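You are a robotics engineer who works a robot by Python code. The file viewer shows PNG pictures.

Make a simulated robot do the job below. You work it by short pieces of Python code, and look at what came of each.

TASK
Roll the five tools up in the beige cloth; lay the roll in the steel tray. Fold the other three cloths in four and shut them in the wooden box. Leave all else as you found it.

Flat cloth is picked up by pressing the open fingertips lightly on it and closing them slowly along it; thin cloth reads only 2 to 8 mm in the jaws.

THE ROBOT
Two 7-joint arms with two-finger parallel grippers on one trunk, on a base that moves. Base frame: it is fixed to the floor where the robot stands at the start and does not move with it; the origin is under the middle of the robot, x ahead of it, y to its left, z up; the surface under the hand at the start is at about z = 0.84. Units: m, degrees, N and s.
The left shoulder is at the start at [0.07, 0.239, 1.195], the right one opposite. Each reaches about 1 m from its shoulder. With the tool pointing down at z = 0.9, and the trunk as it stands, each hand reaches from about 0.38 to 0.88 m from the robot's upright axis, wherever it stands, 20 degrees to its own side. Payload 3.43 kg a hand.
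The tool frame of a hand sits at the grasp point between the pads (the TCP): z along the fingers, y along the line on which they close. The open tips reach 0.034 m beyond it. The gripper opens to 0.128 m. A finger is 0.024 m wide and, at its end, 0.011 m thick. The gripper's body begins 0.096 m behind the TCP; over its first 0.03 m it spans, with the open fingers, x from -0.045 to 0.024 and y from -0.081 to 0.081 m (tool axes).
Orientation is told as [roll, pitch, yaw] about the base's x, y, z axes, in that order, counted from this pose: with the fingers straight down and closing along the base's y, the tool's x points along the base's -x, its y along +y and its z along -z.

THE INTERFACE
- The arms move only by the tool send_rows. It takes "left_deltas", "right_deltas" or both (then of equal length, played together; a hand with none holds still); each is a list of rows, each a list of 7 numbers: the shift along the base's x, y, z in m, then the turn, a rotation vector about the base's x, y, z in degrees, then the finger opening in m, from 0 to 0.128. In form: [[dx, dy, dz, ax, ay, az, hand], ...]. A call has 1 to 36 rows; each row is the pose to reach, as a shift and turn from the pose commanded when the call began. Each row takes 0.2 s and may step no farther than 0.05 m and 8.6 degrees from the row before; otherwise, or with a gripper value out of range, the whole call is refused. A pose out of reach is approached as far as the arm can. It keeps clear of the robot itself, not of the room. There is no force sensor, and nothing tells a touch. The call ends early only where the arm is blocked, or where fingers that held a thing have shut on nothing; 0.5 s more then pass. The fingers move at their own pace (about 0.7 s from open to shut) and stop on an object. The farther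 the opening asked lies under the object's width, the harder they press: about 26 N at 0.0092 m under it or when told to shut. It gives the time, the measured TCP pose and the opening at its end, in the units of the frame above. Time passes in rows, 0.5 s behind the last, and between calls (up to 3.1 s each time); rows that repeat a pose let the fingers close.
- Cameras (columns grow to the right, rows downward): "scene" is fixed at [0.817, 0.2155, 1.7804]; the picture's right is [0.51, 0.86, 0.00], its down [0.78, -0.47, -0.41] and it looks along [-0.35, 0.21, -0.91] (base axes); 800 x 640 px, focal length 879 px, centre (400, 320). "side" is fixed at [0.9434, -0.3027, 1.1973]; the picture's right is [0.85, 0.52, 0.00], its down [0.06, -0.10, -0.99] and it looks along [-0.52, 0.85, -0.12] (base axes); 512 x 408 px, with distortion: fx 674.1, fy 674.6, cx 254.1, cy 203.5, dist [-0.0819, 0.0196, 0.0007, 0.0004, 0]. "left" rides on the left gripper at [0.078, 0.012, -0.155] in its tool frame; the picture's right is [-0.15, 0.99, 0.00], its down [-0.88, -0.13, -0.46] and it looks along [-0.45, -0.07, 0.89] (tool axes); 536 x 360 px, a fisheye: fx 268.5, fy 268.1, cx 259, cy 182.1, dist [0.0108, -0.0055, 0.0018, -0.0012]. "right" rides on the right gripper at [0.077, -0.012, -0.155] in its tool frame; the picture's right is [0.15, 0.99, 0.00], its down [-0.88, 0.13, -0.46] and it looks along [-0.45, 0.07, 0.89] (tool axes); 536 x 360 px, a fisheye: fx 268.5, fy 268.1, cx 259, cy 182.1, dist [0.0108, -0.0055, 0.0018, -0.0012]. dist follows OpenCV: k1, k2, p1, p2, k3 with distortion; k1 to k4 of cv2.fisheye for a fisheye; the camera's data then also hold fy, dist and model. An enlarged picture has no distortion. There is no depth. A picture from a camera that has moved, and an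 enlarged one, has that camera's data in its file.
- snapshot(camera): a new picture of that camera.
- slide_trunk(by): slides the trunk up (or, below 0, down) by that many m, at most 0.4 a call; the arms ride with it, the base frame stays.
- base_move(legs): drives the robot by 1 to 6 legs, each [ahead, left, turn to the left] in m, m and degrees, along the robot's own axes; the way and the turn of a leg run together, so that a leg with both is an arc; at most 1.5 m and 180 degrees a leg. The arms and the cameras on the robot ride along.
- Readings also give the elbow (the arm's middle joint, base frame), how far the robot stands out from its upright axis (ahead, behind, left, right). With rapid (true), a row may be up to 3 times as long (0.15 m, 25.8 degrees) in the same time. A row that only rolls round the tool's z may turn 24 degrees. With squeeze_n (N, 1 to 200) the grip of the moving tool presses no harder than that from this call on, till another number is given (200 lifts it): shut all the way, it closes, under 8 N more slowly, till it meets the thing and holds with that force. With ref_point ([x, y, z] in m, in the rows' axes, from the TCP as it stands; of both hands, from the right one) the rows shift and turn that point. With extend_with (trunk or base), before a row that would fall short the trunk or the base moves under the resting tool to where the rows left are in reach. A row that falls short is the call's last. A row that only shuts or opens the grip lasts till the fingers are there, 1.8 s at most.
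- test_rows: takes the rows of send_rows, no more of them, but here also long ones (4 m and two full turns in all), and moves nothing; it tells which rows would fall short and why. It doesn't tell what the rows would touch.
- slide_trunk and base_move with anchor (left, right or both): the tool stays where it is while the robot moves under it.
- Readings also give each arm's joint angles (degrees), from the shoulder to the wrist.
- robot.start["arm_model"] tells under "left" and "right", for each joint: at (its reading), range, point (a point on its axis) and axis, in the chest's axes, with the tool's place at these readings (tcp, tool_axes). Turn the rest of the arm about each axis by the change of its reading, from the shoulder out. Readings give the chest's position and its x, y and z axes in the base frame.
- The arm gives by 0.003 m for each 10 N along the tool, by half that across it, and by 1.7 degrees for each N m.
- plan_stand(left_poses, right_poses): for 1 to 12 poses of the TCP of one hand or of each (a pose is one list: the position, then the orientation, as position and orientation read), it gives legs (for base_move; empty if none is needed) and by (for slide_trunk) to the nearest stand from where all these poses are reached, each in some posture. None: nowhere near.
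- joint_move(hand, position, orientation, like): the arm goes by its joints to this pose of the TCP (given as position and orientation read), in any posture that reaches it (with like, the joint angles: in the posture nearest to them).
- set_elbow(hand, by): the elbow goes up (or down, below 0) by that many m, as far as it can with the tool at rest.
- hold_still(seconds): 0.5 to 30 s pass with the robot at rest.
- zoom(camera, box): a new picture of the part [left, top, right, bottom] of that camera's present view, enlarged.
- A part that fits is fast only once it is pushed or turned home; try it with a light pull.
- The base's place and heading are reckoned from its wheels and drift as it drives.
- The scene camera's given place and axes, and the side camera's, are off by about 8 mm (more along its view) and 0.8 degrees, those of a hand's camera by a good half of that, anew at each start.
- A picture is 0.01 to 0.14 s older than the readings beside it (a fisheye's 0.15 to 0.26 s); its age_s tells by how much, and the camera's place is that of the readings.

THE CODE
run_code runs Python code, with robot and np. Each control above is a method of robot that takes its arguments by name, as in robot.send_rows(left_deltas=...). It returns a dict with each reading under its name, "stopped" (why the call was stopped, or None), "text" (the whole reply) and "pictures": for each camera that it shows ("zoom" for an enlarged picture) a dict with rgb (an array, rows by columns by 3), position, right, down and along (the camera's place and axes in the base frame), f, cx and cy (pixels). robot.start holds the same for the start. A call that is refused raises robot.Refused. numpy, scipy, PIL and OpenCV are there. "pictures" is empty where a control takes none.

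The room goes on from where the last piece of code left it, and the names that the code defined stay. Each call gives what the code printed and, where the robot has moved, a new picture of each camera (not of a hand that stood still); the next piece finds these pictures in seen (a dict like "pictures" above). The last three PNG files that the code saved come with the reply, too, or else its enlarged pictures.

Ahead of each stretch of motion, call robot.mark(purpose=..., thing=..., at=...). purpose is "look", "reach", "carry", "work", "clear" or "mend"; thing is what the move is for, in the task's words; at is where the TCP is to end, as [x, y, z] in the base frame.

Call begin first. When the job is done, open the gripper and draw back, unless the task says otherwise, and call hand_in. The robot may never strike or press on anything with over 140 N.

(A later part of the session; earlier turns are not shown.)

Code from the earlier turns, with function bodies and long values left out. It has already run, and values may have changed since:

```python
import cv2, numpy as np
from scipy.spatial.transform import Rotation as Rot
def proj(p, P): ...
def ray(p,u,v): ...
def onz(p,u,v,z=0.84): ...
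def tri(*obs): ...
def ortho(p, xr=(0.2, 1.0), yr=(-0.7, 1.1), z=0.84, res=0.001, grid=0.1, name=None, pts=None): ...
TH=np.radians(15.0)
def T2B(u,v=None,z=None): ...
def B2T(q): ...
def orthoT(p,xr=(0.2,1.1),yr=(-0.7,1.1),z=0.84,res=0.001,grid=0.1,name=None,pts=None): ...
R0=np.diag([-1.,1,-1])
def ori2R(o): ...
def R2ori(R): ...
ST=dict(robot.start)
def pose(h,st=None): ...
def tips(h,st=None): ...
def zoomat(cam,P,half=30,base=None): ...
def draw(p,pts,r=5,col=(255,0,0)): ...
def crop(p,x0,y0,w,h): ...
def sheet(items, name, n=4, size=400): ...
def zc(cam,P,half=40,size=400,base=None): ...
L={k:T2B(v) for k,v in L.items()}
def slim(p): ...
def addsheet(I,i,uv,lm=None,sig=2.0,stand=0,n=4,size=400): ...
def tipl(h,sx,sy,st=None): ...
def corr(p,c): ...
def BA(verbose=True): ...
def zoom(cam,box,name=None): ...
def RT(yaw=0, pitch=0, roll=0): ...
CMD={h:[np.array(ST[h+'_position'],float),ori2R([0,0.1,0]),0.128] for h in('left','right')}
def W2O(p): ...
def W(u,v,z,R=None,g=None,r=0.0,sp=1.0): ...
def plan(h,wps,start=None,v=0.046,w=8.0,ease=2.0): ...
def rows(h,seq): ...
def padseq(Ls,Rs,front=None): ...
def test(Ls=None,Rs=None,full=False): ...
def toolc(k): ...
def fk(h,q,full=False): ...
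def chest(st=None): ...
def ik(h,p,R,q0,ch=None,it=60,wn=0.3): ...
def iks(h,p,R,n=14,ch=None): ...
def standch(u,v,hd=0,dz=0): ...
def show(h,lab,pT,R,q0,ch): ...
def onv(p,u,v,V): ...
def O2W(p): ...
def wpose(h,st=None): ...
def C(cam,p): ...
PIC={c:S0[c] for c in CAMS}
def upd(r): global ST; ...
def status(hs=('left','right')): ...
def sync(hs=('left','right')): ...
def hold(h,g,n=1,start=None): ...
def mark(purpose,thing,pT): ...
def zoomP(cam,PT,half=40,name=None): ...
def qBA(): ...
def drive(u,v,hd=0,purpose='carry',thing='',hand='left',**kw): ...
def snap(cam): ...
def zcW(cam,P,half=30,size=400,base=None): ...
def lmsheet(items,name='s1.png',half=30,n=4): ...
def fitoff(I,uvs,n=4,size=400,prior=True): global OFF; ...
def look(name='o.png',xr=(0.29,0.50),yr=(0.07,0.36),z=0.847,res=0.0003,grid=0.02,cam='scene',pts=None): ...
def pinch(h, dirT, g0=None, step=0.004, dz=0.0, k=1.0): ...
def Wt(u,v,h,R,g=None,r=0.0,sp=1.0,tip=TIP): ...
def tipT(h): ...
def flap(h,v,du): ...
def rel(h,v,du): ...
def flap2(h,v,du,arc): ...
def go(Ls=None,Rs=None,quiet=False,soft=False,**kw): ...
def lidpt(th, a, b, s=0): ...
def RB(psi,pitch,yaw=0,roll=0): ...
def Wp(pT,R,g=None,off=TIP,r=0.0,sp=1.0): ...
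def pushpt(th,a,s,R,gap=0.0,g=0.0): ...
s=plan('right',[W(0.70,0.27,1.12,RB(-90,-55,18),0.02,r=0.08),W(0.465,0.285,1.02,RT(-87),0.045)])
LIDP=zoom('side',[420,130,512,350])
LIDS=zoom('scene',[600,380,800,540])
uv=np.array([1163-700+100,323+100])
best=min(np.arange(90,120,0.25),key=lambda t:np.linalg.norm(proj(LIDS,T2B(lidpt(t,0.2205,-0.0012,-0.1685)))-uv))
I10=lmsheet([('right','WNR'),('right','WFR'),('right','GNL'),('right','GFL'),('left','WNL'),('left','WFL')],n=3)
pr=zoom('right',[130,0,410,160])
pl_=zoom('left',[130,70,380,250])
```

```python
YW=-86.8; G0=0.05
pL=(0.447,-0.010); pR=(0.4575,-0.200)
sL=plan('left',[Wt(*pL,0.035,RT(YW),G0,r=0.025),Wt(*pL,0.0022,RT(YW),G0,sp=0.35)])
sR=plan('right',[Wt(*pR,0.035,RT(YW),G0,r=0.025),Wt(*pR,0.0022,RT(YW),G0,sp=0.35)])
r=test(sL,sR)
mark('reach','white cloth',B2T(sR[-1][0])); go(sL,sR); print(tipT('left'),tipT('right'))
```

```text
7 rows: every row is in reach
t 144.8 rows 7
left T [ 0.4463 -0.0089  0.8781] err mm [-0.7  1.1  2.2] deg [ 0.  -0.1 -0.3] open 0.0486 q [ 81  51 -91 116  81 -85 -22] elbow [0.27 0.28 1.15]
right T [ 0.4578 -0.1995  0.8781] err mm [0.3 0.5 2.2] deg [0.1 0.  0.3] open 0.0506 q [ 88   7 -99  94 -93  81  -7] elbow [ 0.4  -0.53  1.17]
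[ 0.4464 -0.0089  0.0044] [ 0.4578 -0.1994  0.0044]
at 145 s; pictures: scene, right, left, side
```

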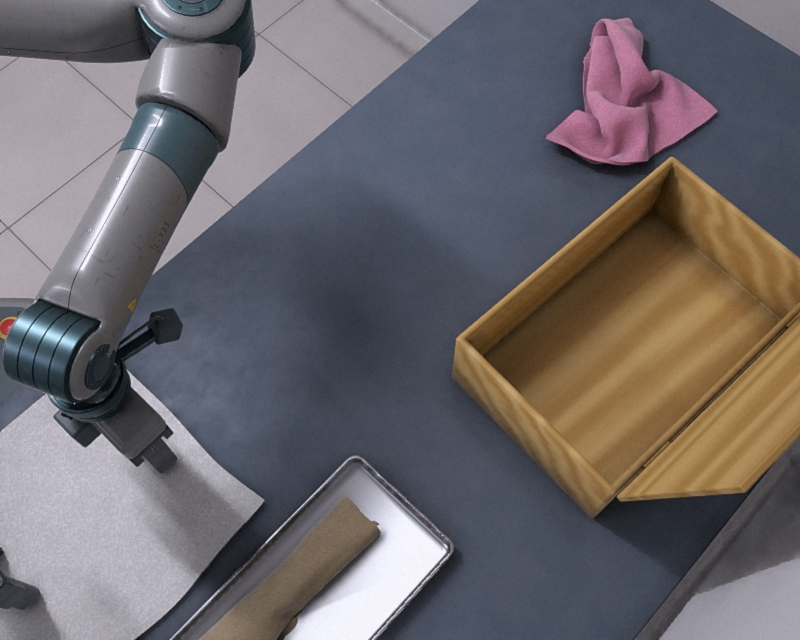

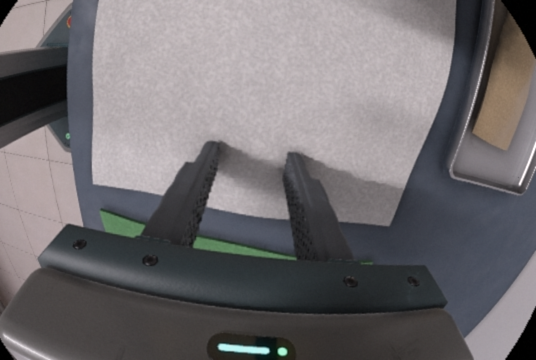

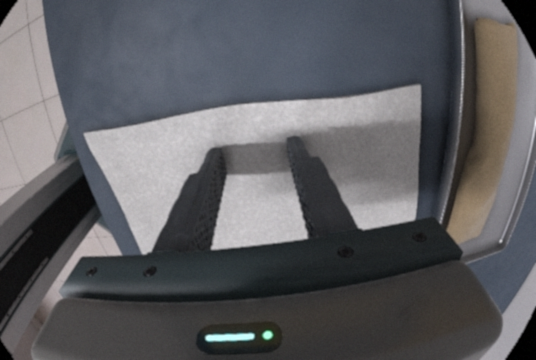

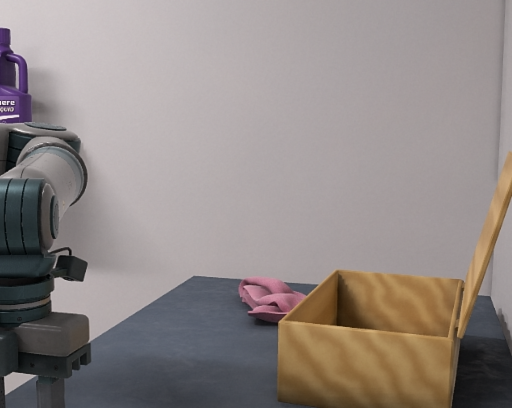

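```python
mark('reach','white cloth',B2T(CMD['right'][0]))
go(hold('left',0.002,9)+[],hold('right',0.002,9))
pr=zoom('right',[90,0,450,260]); pl_=zoom('left',[90,60,450,250])
orthoT([C('left',PIC['left']),pl_,pr],xr=(0.28,0.63),yr=(-0.30,0.07),z=0.8445,res=0.0005,grid=0.05,name='o1.png')
z=zoom('scene',[0,350,270,640],'z1')
```

```text
t 151.7 rows 9
left T [ 0.447  -0.0095  0.8778] err mm [0.  0.5 1.9] deg [-0.1 -0.4  0.2] open 0.0082 q [ 81  51 -91 116  81 -85 -21] elbow [0.27 0.28 1.15]
right T [ 0.4576 -0.199   0.8779] err mm [0.1 1.  2. ] deg [ 0.2 -0.2  0.2] open 0.0046 q [ 88   7 -99  94 -94  81  -6] elbow [ 0.4  -0.53  1.17]
at 152 s; pictures: scene, right, left, side, o1.png, z1.png
```

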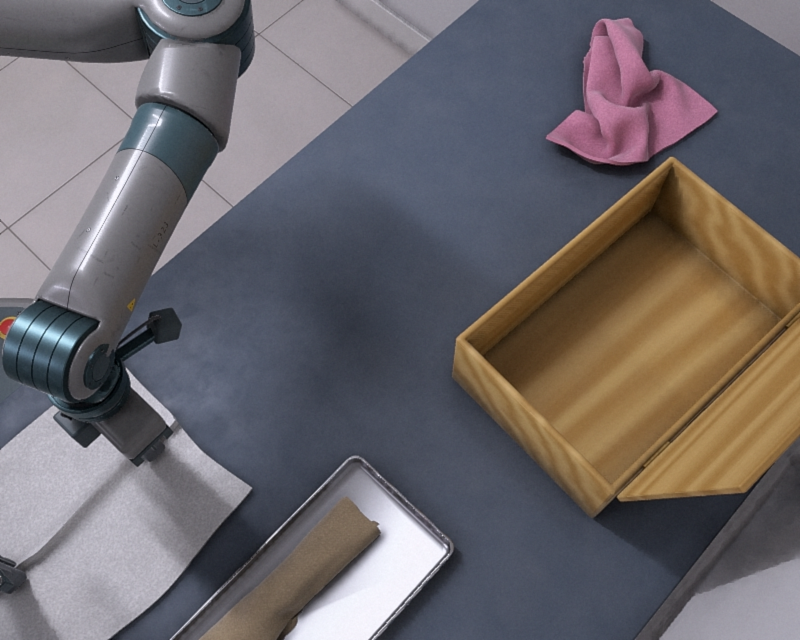

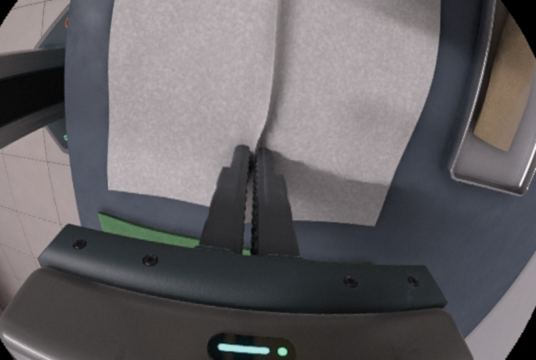

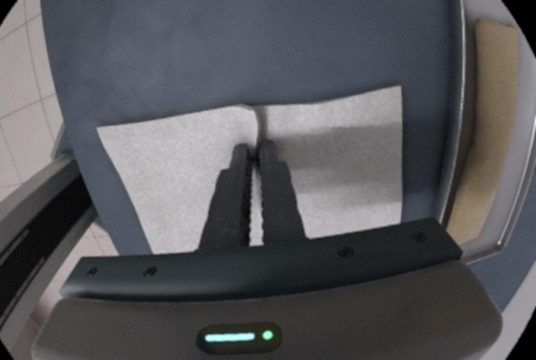

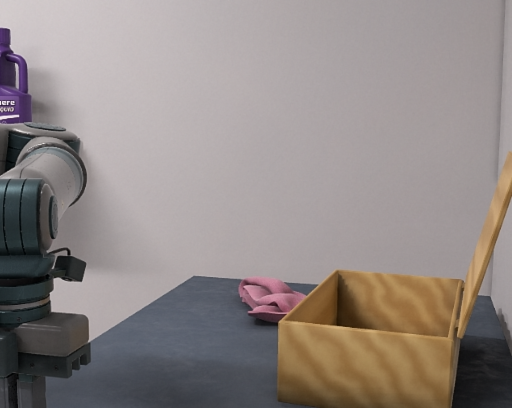

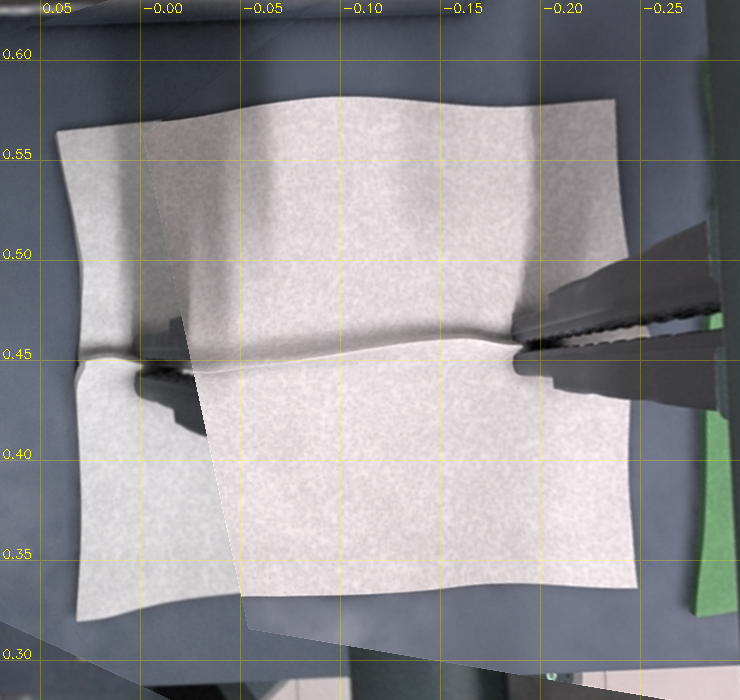

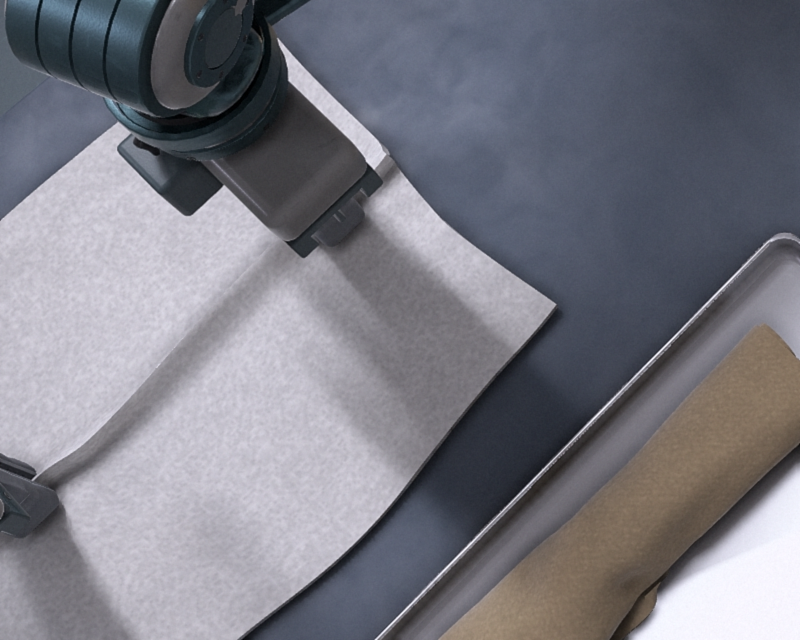

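```python
def two(pL,pR,path,Y,g=None,**kw):
    # path: (shift along the cloth's own u, tip height, pitch, corner radius, speed)
    a=np.radians(Y+90); e=np.array([np.cos(a),np.sin(a)]); out=[]
    for h,p in(('left',pL),('right',pR)):
        out.append(plan(h,[Wt(*(np.array(p)+e*du),hh,RTy(Y,pt),g,r=r_,sp=sp) for du,hh,pt,r_,sp in path],**kw))
    return out
def RTy(Y,pt): return Rot.from_euler('z',TH+np.radians(Y+90)).as_matrix()@Rot.from_euler('y',pt,degrees=True).as_matrix()@Rot.from_euler('z',-90,degrees=True).as_matrix()@R0
sL,sR=two(pL,pR,[(-0.005,0.03,0,0.02,0.8),(-0.06,0.11,0,0.03,1),(-0.07,0.14,0,0,1)],YW,v=0.025)
r=test(sL,sR)
mark('work','white cloth',B2T(sR[-1][0])); go(sL,sR,soft=True)
z=zoom('scene',[0,300,270,640],'z1')
```

```text
9 rows: every row is in reach
t 154.2 rows 9
left T [ 0.3766 -0.0131  1.0139] err mm [-0.5  0.8  0.2] deg [-0.2 -0.2  0.1] open 0.0045 q [ 94  55 -84 129  97 -95 -11] elbow [0.25 0.3  1.22]
right T [ 0.388  -0.203   1.0138] err mm [0.3 0.9 0.1] deg [0.1 0.  0.2] open 0.0046 q [ 98   9 -91 108 -82  88   5] elbow [ 0.4  -0.54  1.26]
at 154 s; pictures: scene, right, left, side, z1.png
```

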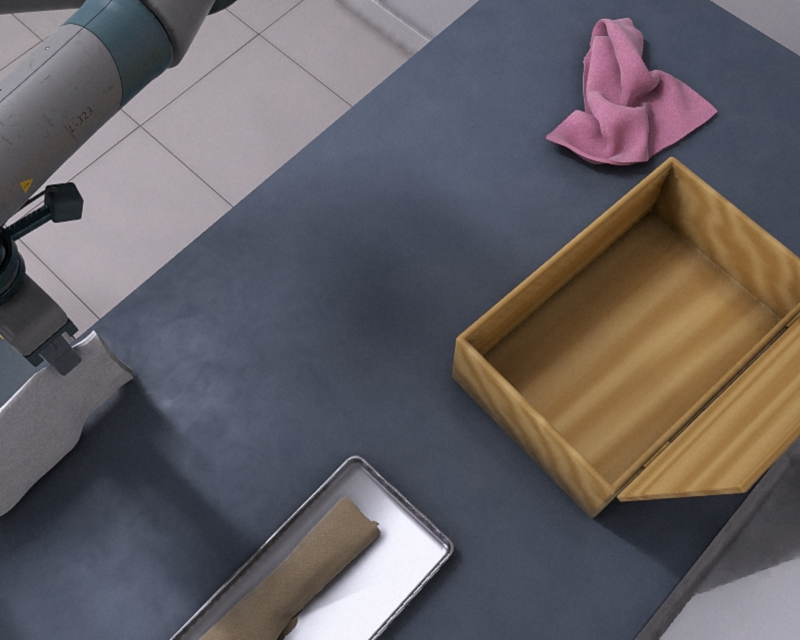

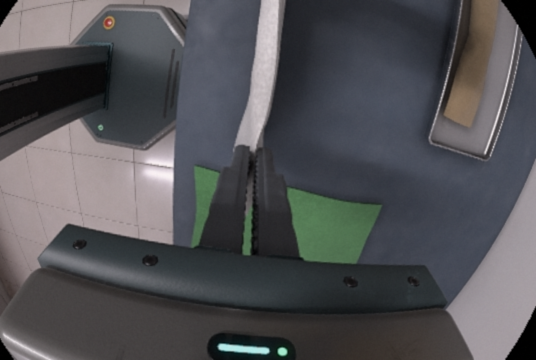

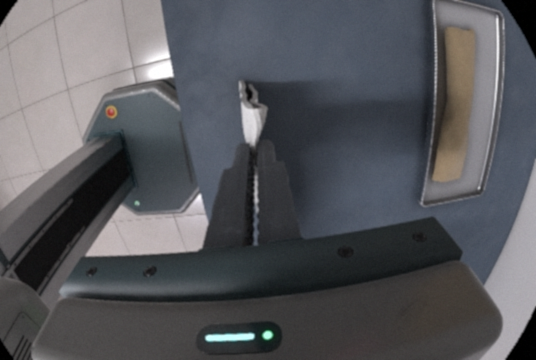

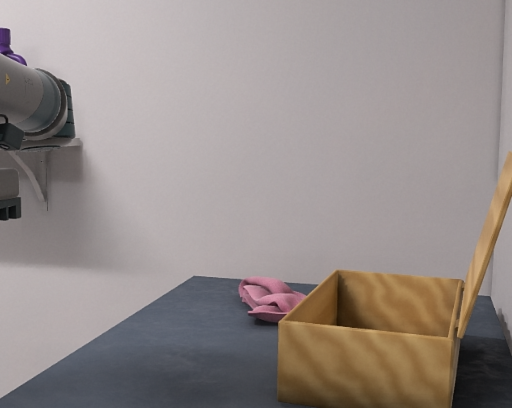

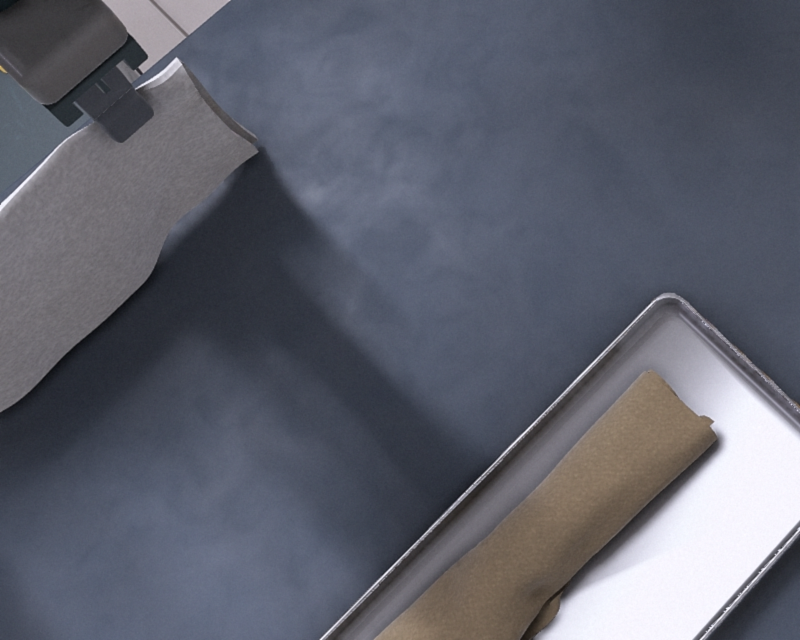

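```python
z=zoom('left',[215,60,295,160],'z1')
LAY=[(-0.045,0.128,3,0.01,1),(-0.012,0.108,10,0.02,1),(0.03,0.065,22,0.02,1),(0.062,0.03,34,0.015,0.8),(0.078,0.016,40,0,0.6)]
sL,sR=two(pL,pR,LAY,YW,v=0.025,w=7)
r=test(sL,sR)
mark('work','white cloth',B2T(sR[-1][0])); go(sL,sR,soft=True)
z=zoom('scene',[0,350,290,640],'z2')
```

```text
12 rows: right hand would fall short: row 10, 11, 12 (row 10: the arm is stretched; short by 0.013 m and 3.0 degrees; no clear posture reaches the last pose from here; it does with the base 0.1 m ahead and 0.0 to the left and the trunk moved by -0.15; it does with the tool turned by [22.0, -15.0, -14.0] degrees about the base axes; with extend_with the robot looks for a place from which the rows are in reach)
!! None ['right hand out of reach, approached as far as the arm can: row 10 (row 10: the arm is stretched; short by 0.013 m and 3.0 degrees)']
left T [ 0.5351 -0.0045  0.8909] err mm [-11.6  -0.1   9.2] deg [ 0.  -3.8  0.1] open 0.0045 q [  84   29  -96   59  111 -109  -54] elbow [0.37 0.15 1.15]
right T [ 0.5414 -0.1926  0.8987] err mm [-15.8   1.8  17. ] deg [ 0.5 -6.4  0.2] open 0.0046 q [ 83 -21 -98   9 -70 112 -62] elbow [ 0.36 -0.33  1.14]
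at 159 s; pictures: scene, right, left, side, z1.png, z2.png
```

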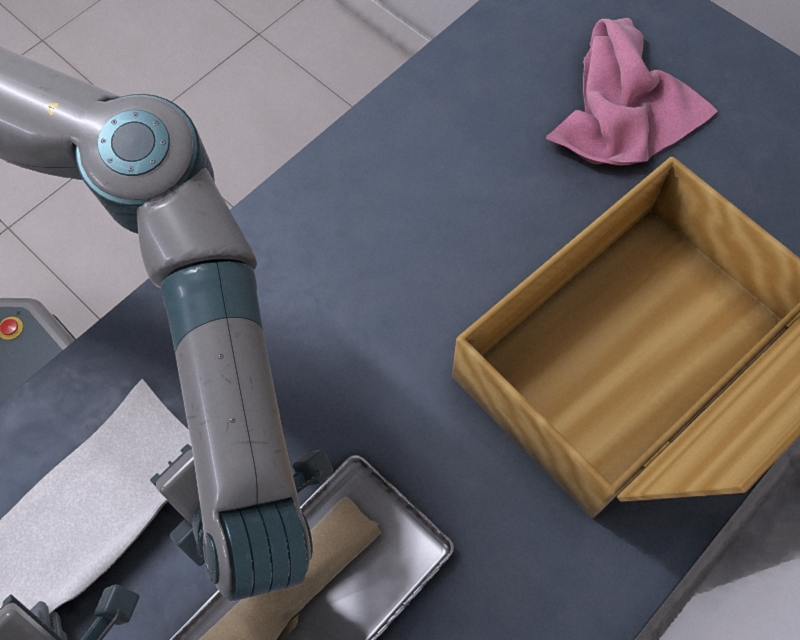

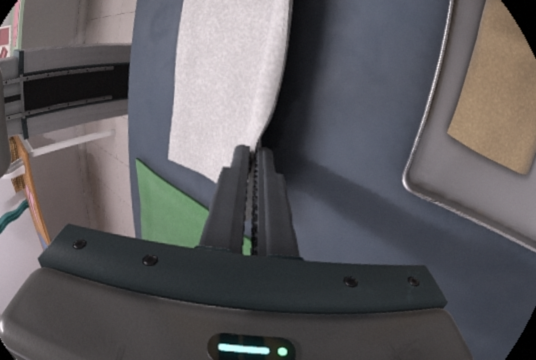

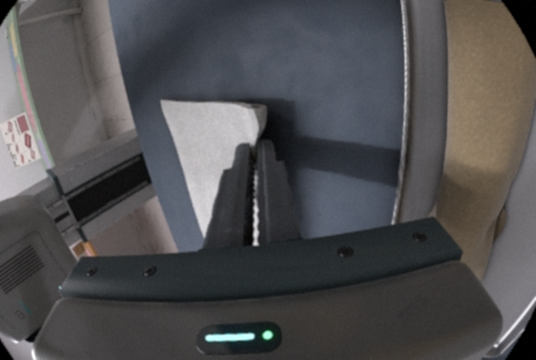

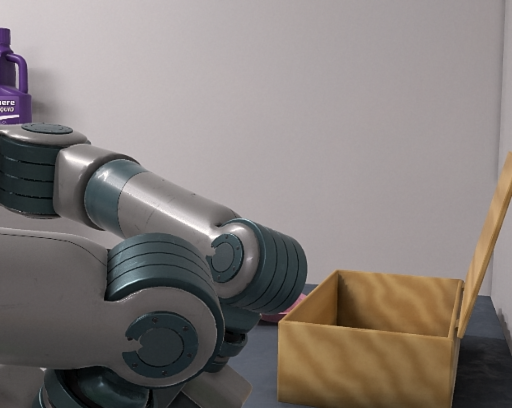

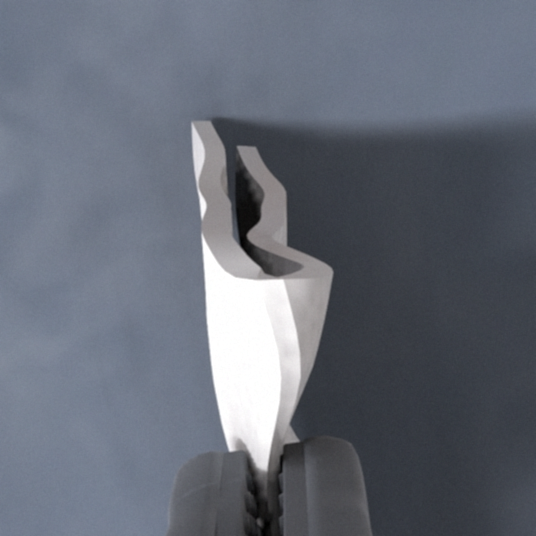

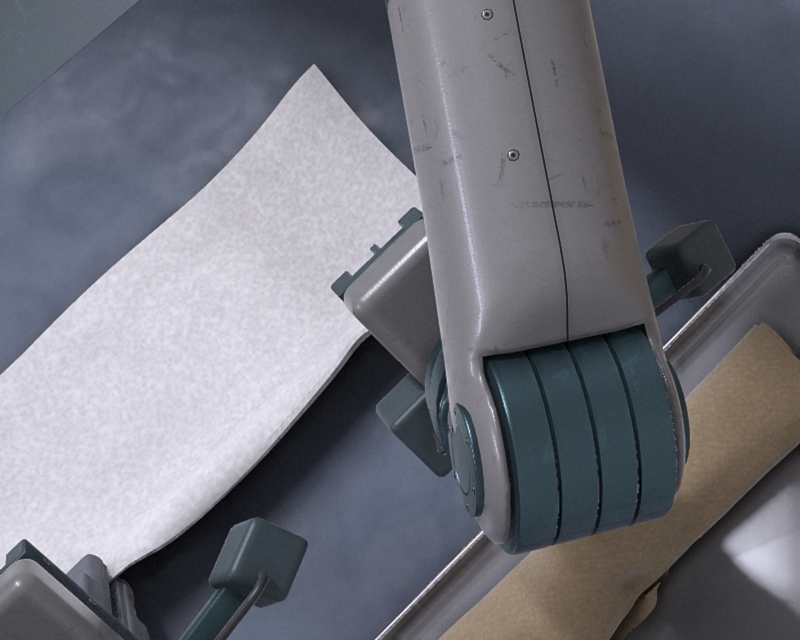

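```python
print(ST['text']); print(tipT('left'),tipT('right'))
for h,s in (('left',sL),('right',sR)):
    p,R=wpose(h); print(h,(B2T(p)-B2T(s[9][0]))*1000,np.degrees(Rot.from_matrix(R@s[9][1].T).as_rotvec()))
```

```text
t: 159.1
left_position: [0.521, 0.1308, 0.8909]
left_orientation: [-36.2, -0.2, -72.1]
left_opening: 0.0045
left_joint angles: [83.8, 28.7, -96.3, 59.2, 110.7, -108.8, -54.0]
left_elbow: [0.322, 0.235, 1.149]
right_position: [0.5746, -0.0496, 0.8987]
right_orientation: [-33.6, 0.1, -72.0]
right_opening: 0.0046
right_joint angles: [82.8, -21.1, -98.4, 9.2, -69.9, 112.1, -61.5]
right_elbow: [0.433, -0.224, 1.141]
right hand out of reach, approached as far as the arm can: row 10 (row 10: the arm is stretched; short by 0.013 m and 3.0 degrees)
left joints allow a turn about the tool's z of: [110.0, -240.0]
right joints allow a turn about the tool's z of: [230.0, -110.0]
trunk travel left (down, up): [-0.676, 0.264]
robot x, y, heading: [-0.0236, -0.2805, 14.1]
stands out: [0.83, 0.3, 0.5, 0.32]
chest position: [-0.0157, -0.2776, 1.1944]
chest axes: [[0.9699, 0.2433, -0.0052], [-0.2433, 0.9699, -0.0017], [0.0046, 0.0029, 1.0]]
[ 0.5151 -0.0057  0.0238] [ 0.5226 -0.1936  0.0307]
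left [-0.4138  0.563  -0.4336] [-0.1136 -0.2945  0.0568]
right [-4.6612  2.4725  7.3664] [ 0.987  -2.6693  0.1538]
at 159 s; pictures: none, as the robot has not moved
```

```python
CMD['left']=list(sL[9]); sync(['right'])
def ok(Ls=None,Rs=None):
    r=test(Ls,Rs); assert 'every row is in reach' in r['text'], 'not in reach'
sL=plan('left',[Wt(0.520,-0.0055,0.017,RTy(YW,28))],v=0.008,w=5); sR=plan('right',[Wt(0.5305,-0.1945,0.018,RTy(YW,22))],v=0.008,w=5)
ok(sL,sR)
mark('work','white cloth',B2T(sR[-1][0])); go(sL,sR,soft=True); print(tipT('left'),tipT('right'))
```

```text
5 rows: every row is in reach
t 160.5 rows 5
left T [ 0.536  -0.0041  0.8866] err mm [ 0.   0.5 -0.1] deg [-0.2  0.2  0.1] open 0.0043 q [  85   33  -97   69  108 -101  -50] elbow [0.36 0.17 1.16]
right T [ 0.5393 -0.1955  0.8898] err mm [-4.  -1.7  0.6] deg [-0.1  0.3 -0. ] open 0.0046 q [ 85  -5 -97  48 -72  96 -40] elbow [ 0.4  -0.44  1.16]
[ 0.5199 -0.0051  0.0169] [ 0.5264 -0.1963  0.0186]
at 160 s; pictures: scene, right, left, side
```

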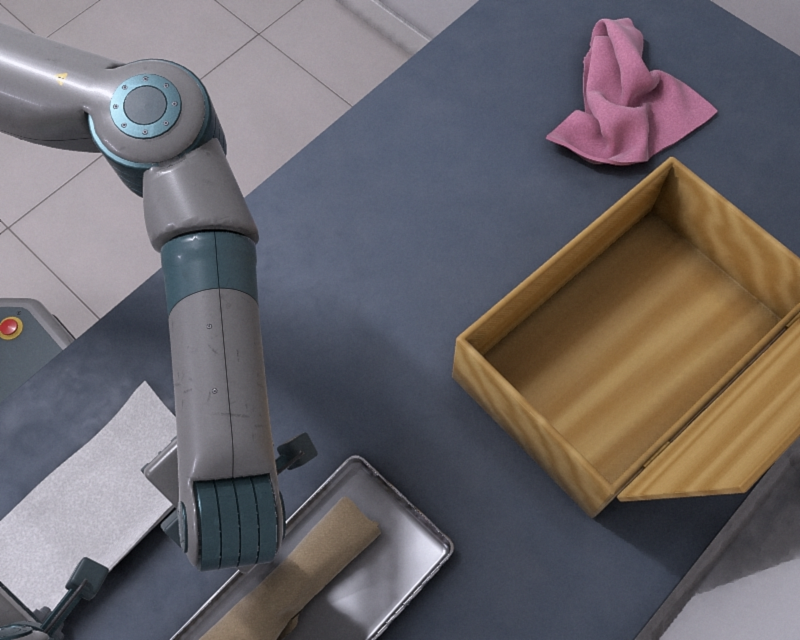

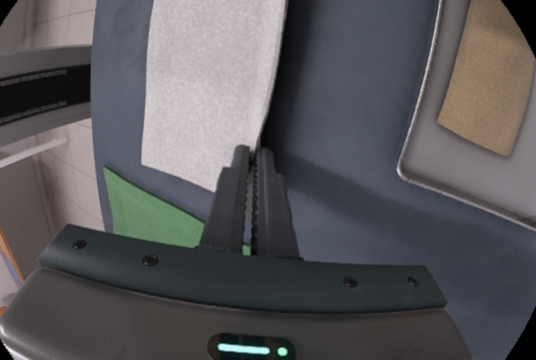

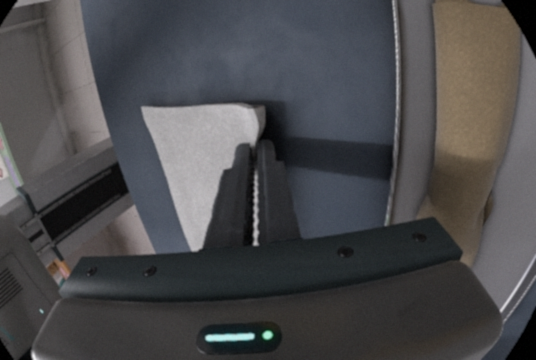

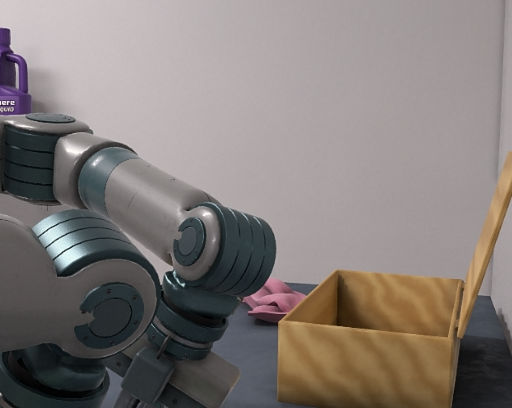

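```python
sync(['right'])
YG=-91; gL=(0.4668,-0.328); gR=(0.4625,-0.518); G0=0.05
out=[]
for h,p in(('left',gL),('right',gR)):
    t=tipT(h); s=hold(h,0.03,2); pt=28 if h=='left' else 22
    s+=plan(h,[Wt(t[0]+0.012,t[1],0.06,RTy(YW,pt-6),0.035,r=0.03,sp=0.6),Wt(p[0]+0.005,p[1]+0.04,0.10,RTy(YG,0),G0,r=0.04),Wt(*p,0.07,RTy(YG,0),G0)],start=s[-1],v=0.04)
    out.append(s)
ok(*out)
mark('reach','green cloth',B2T(out[1][-1][0])); go(*out)
pl_=zoom('left',[100,0,420,130]); pr=zoom('right',[90,0,450,260])
orthoT([C('left',PIC['left']),pl_],xr=(0.35,0.60),yr=(-0.30,0.07),z=0.849,res=0.0005,grid=0.05,name='o1.png')
orthoT([C('left',PIC['left']),pr],xr=(0.29,0.63),yr=(-0.60,-0.25),z=0.8445,res=0.0006,grid=0.05,name='o2.png',pts=[gL,gR])
z=zoom('scene',[0,360,270,640],'z2')
```

```text
15 rows: every row is in reach
t 165.1 rows 15
left T [ 0.4662 -0.3276  0.9441] err mm [-0.6  0.4  0.4] deg [-0.  -0.1 -0.1] open 0.0504 q [ 93   9 -96  95  92 -85  -5] elbow [0.41 0.01 1.21]
right T [ 0.463  -0.5181  0.9438] err mm [ 0.5 -0.1  0.1] deg [ 0.2 -0.1  0.3] open 0.0496 q [  96   48 -100  113  -89   83  -25] elbow [ 0.28 -0.8   1.22]
at 165 s; pictures: scene, right, left, side, o1.png, o2.png, z2.png
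```

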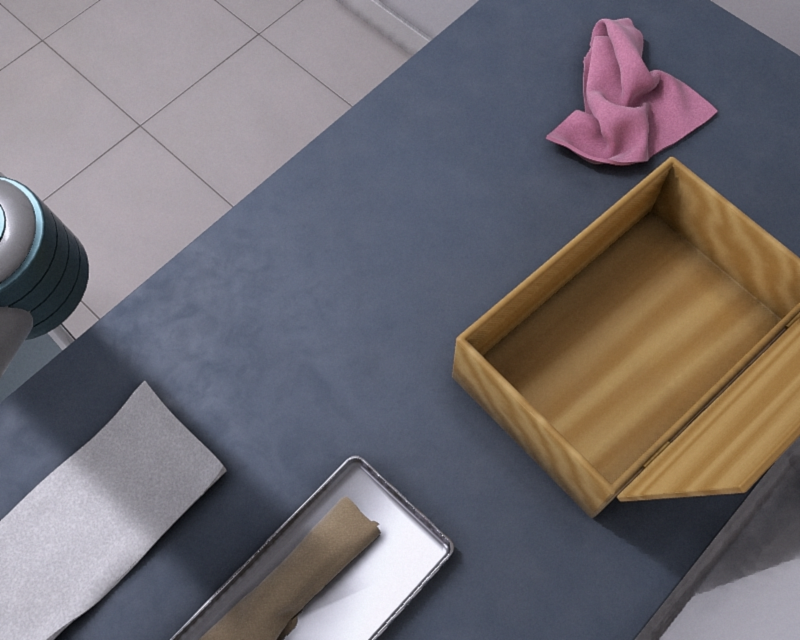

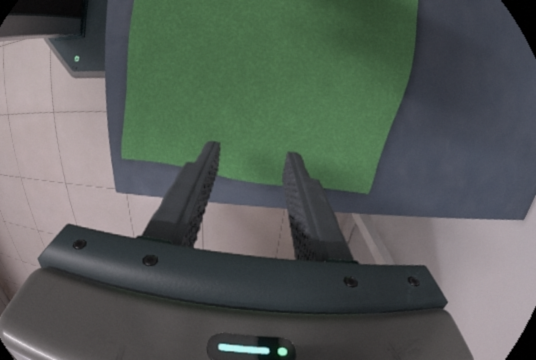

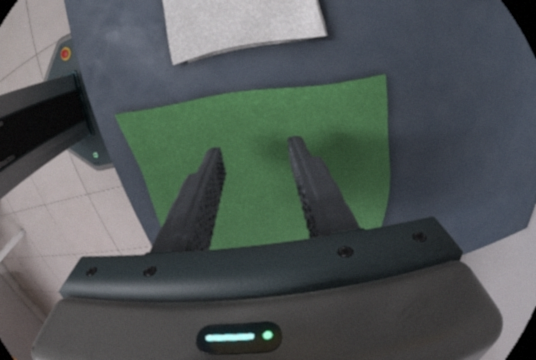

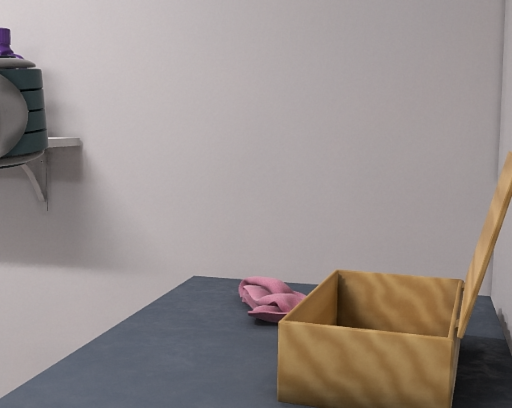

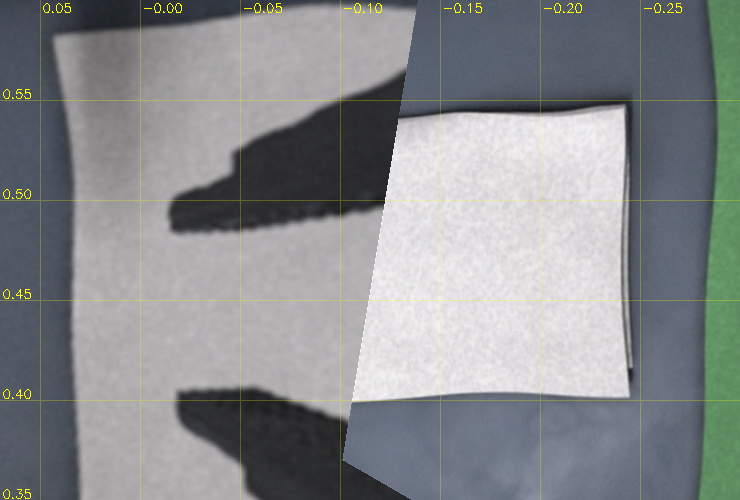

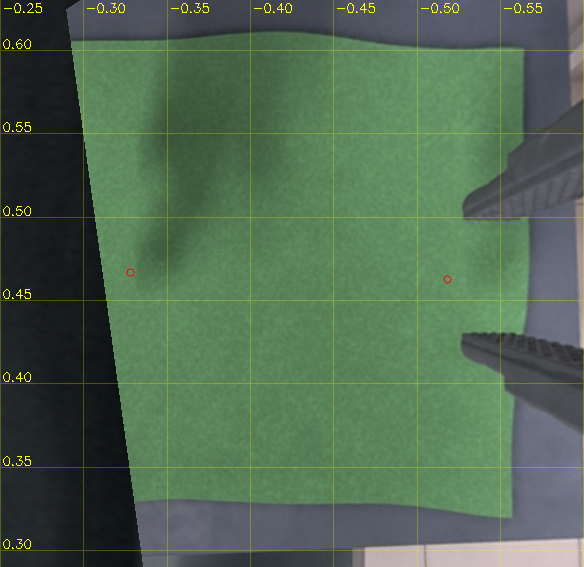

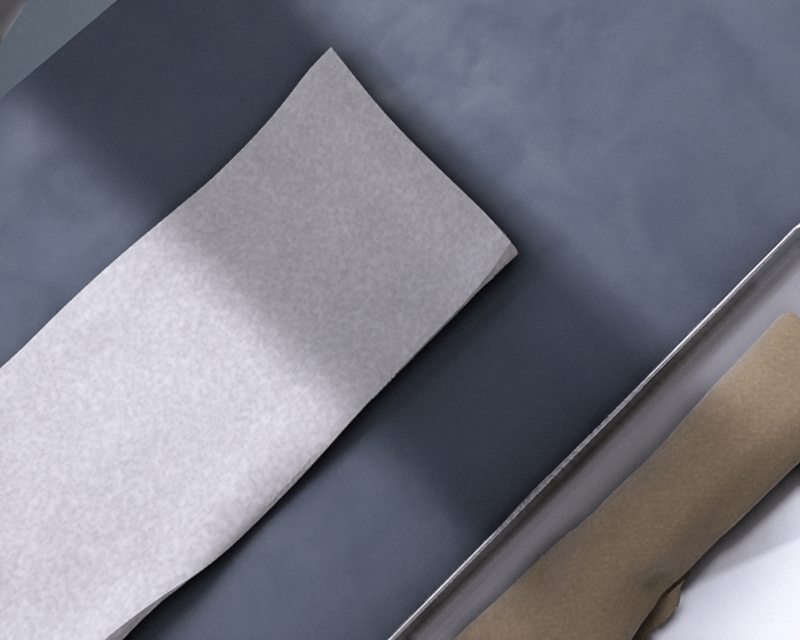

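```python
z=zoom('left',[160,15,340,85],'z1')
gL=(0.4655,-0.328); gR=(0.4625,-0.518)
sL=plan('left',[Wt(*gL,0.03,RTy(YG,0),G0,r=0.01),Wt(*gL,0.0025,RTy(YG,0),G0,sp=0.35)])
sR=plan('right',[Wt(*gR,0.03,RTy(YG,0),G0,r=0.01),Wt(*gR,0.0025,RTy(YG,0),G0,sp=0.35)])
ok(sL,sR)
mark('reach','green cloth',B2T(sR[-1][0])); go(sL,sR); print(tipT('left'),tipT('right'))
def closing(h,g1=0.002,n=8,start=None):
    # a hair of motion in each row, so that the rows keep their own pace
    p,R,g0=start or CMD[h]; return [(p+[0,0,0.0003*(i+1)/n],R,g0+(g1-g0)*(i+1)/n) for i in range(n)]
go(closing('left'),closing('right'))
pr=zoom('right',[90,0,450,260]); pl_=zoom('left',[90,60,450,250])
orthoT([pl_,pr],xr=(0.29,0.63),yr=(-0.60,-0.25),z=0.8445,res=0.0006,grid=0.05,name='o1.png')
```

```text
5 rows: every row is in reach
t 166.6 rows 5
left T [ 0.4652 -0.3276  0.8781] err mm [-0.3  0.4  1.9] deg [-0.  -0.1 -0.1] open 0.0504 q [  88    9 -100   94   87  -80   -5] elbow [0.41 0.   1.18]
right T [ 0.4625 -0.5181  0.8783] err mm [ 0.  -0.1  2.1] deg [ 0.3 -0.2  0.3] open 0.0496 q [  90   47 -103  112  -95   78  -25] elbow [ 0.29 -0.8   1.19]
[ 0.4652 -0.3276  0.0044] [ 0.4626 -0.5179  0.0046]
t 168.6 rows 8
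left T [ 0.4653 -0.3276  0.8781] err mm [-0.2  0.4  1.6] deg [-0.  -0.2 -0.1] open 0.0046 q [  88    9 -100   94   87  -80   -4] elbow [0.41 0.   1.18]
right T [ 0.463  -0.5182  0.8782] err mm [ 0.5 -0.2  1.7] deg [ 0.3 -0.5  0.4] open 0.0045 q [  90   47 -103  112  -95   78  -25] elbow [ 0.29 -0.8   1.19]
at 169 s; pictures: scene, right, left, side, z1.png, o1.png
```

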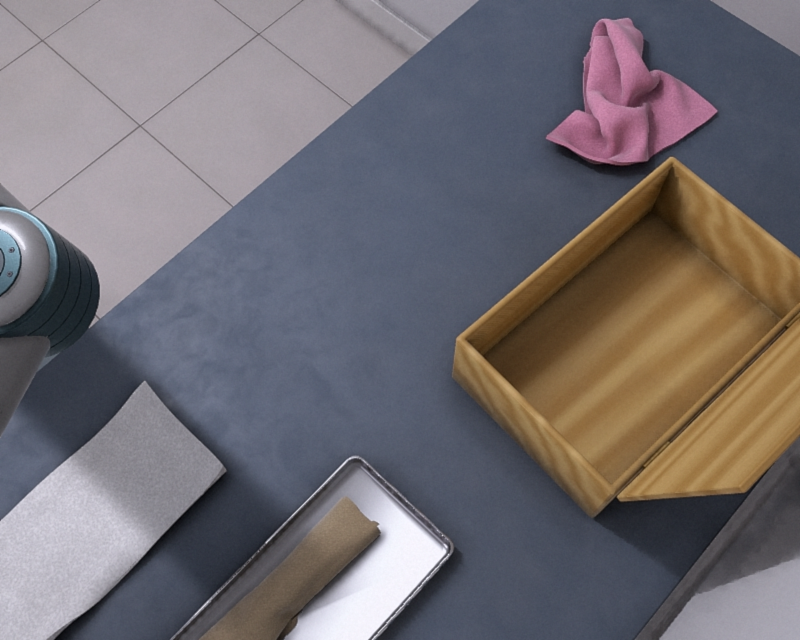

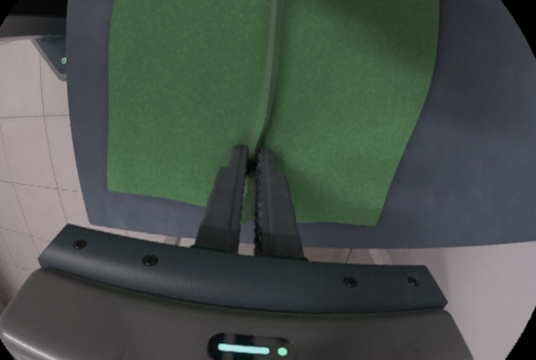

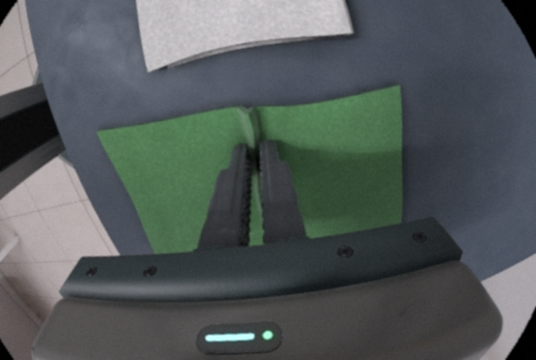

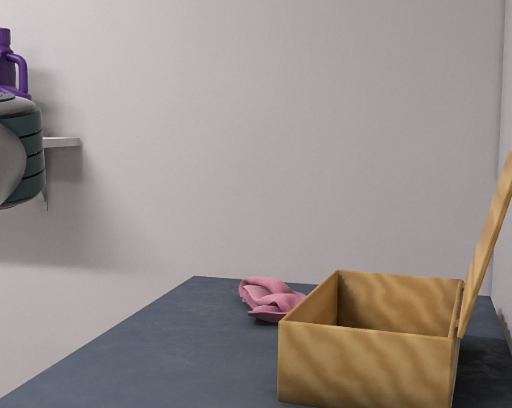

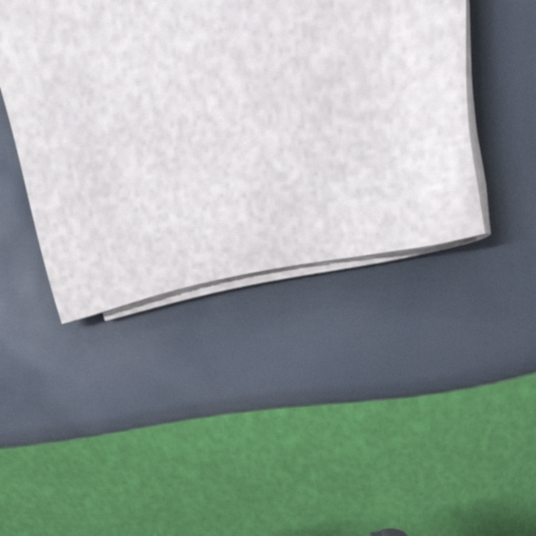

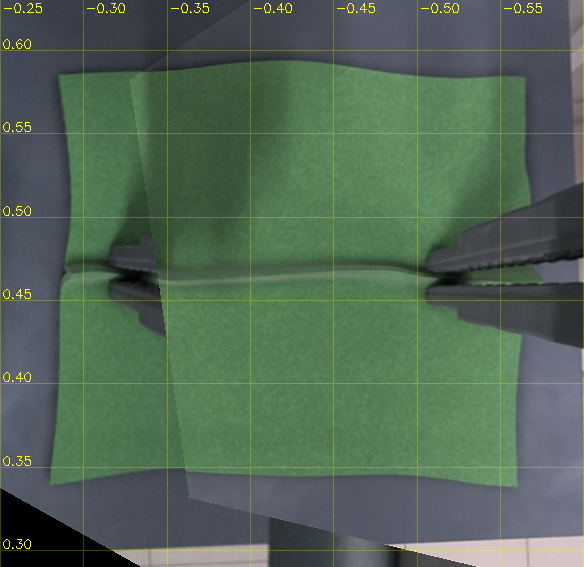

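```python
UP=[(-0.005,0.03,0,0.02,0.8),(-0.07,0.11,0,0.03,1),(-0.085,0.14,0,0,0.8)]
LAY=[(-0.060,0.128,2,0.01,0.8),(-0.027,0.108,7,0.02,1),(0.015,0.065,15,0.02,1),(0.047,0.03,23,0.015,0.8),(0.060,0.016,26,0,0.6)]
a,b=two(gL,gR,UP,YG,v=0.025)
save={h:list(CMD[h]) for h in CMD}; CMD['left']=list(a[-1]); CMD['right']=list(b[-1])
a2,b2=two(gL,gR,LAY,YG,v=0.025,w=7); CMD.update(save)
ok(a+a2,b+b2)
mark('work','green cloth',B2T(b2[-1][0])); go(a+[a[-1]]+a2,b+[b[-1]]+b2,soft=True); print(tipT('left'),tipT('right'))
```

```text
22 rows: every row is in reach
t 173.8 rows 23
left T [ 0.5404 -0.329   0.8864] err mm [-0.   0.4  0.1] deg [-0.  -0.2 -0.2] open 0.0046 q [  83   -4  -93   46  106 -100  -40] elbow [ 0.4  -0.09  1.14]
right T [ 0.5376 -0.5195  0.887 ] err mm [ 0.2 -0.2  0.7] deg [ 0.1 -0.6  0.1] open 0.0045 q [  88   31 -101   70  -72   98  -51] elbow [ 0.36 -0.7   1.17]
[ 0.5256 -0.3286  0.0161] [ 0.523  -0.5192  0.0166]
at 174 s; pictures: scene, right, left, side
```

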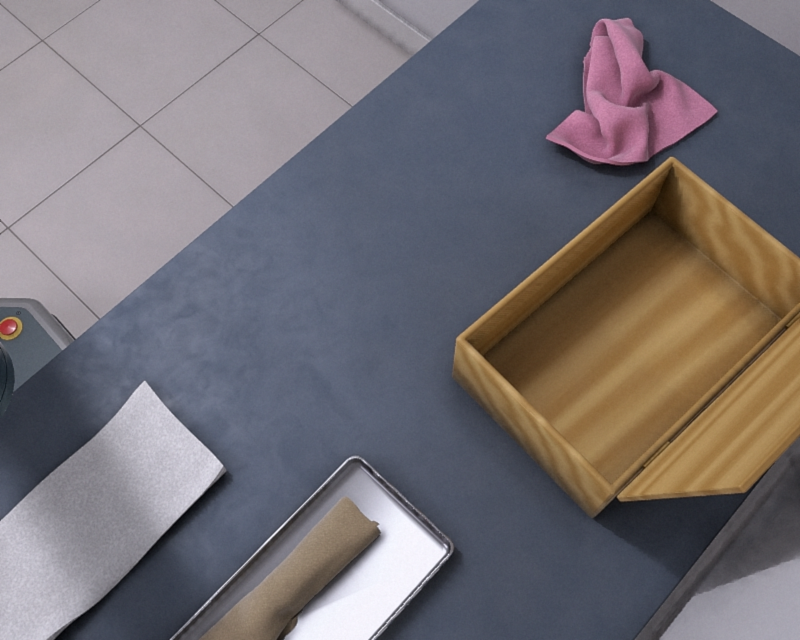

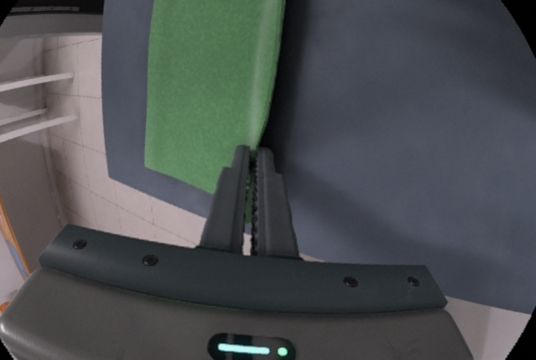

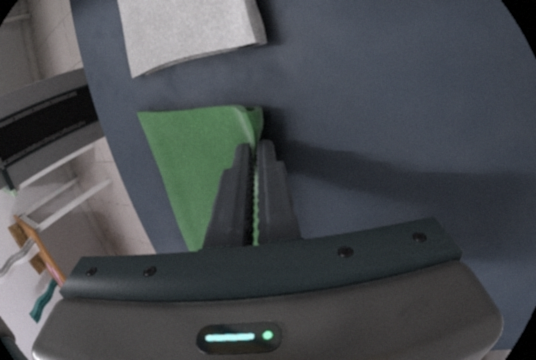

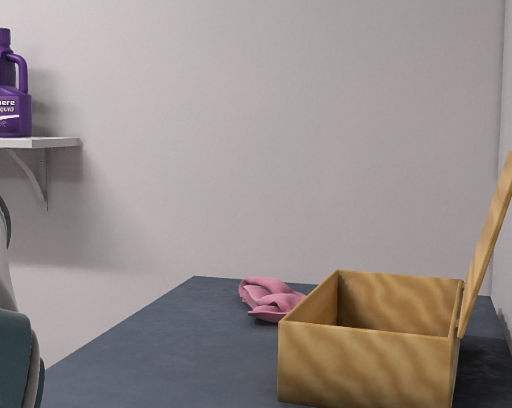

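```python
G1=0.06; out=[]
for h,p,yaw in(('left',(0.48,-0.105),3),('right',(0.48,-0.423),-1)):
    t=tipT(h); s=hold(h,0.03,2)
    s+=plan(h,[Wt(t[0]+0.012,t[1],0.06,RTy(YG,20),0.035,r=0.03,sp=0.6),Wt(*p,0.10,RT(yaw),G1)],start=s[-1],v=0.04)
    out.append(s)
ok(*out)
mark('reach','white and green cloths',B2T(out[1][-1][0])); go(*out)
pl_=look('o1.png',xr=(0.36,0.58),yr=(-0.27,0.06),z=0.849,res=0.0004,cam='left')
pr=look('o2.png',xr=(0.36,0.58),yr=(-0.59,-0.26),z=0.849,res=0.0004,cam='right')
```

```text
18 rows: every row is in reach
t 179.0 rows 18
left T [ 0.4796 -0.1043  0.9738] err mm [-0.4  0.7  0.1] deg [ 0.1  0.2 -0.1] open 0.0595 q [ 100   37 -102  109   96  -82   74] elbow [0.34 0.2  1.25]
right T [ 0.4802 -0.4235  0.9741] err mm [ 0.2 -0.5  0.4] deg [0.2 0.2 0.2] open 0.0584 q [  95   36  -94  108  -87   88 -108] elbow [ 0.34 -0.73  1.22]
at 179 s; pictures: scene, right, left, side, o1.png, o2.png
```

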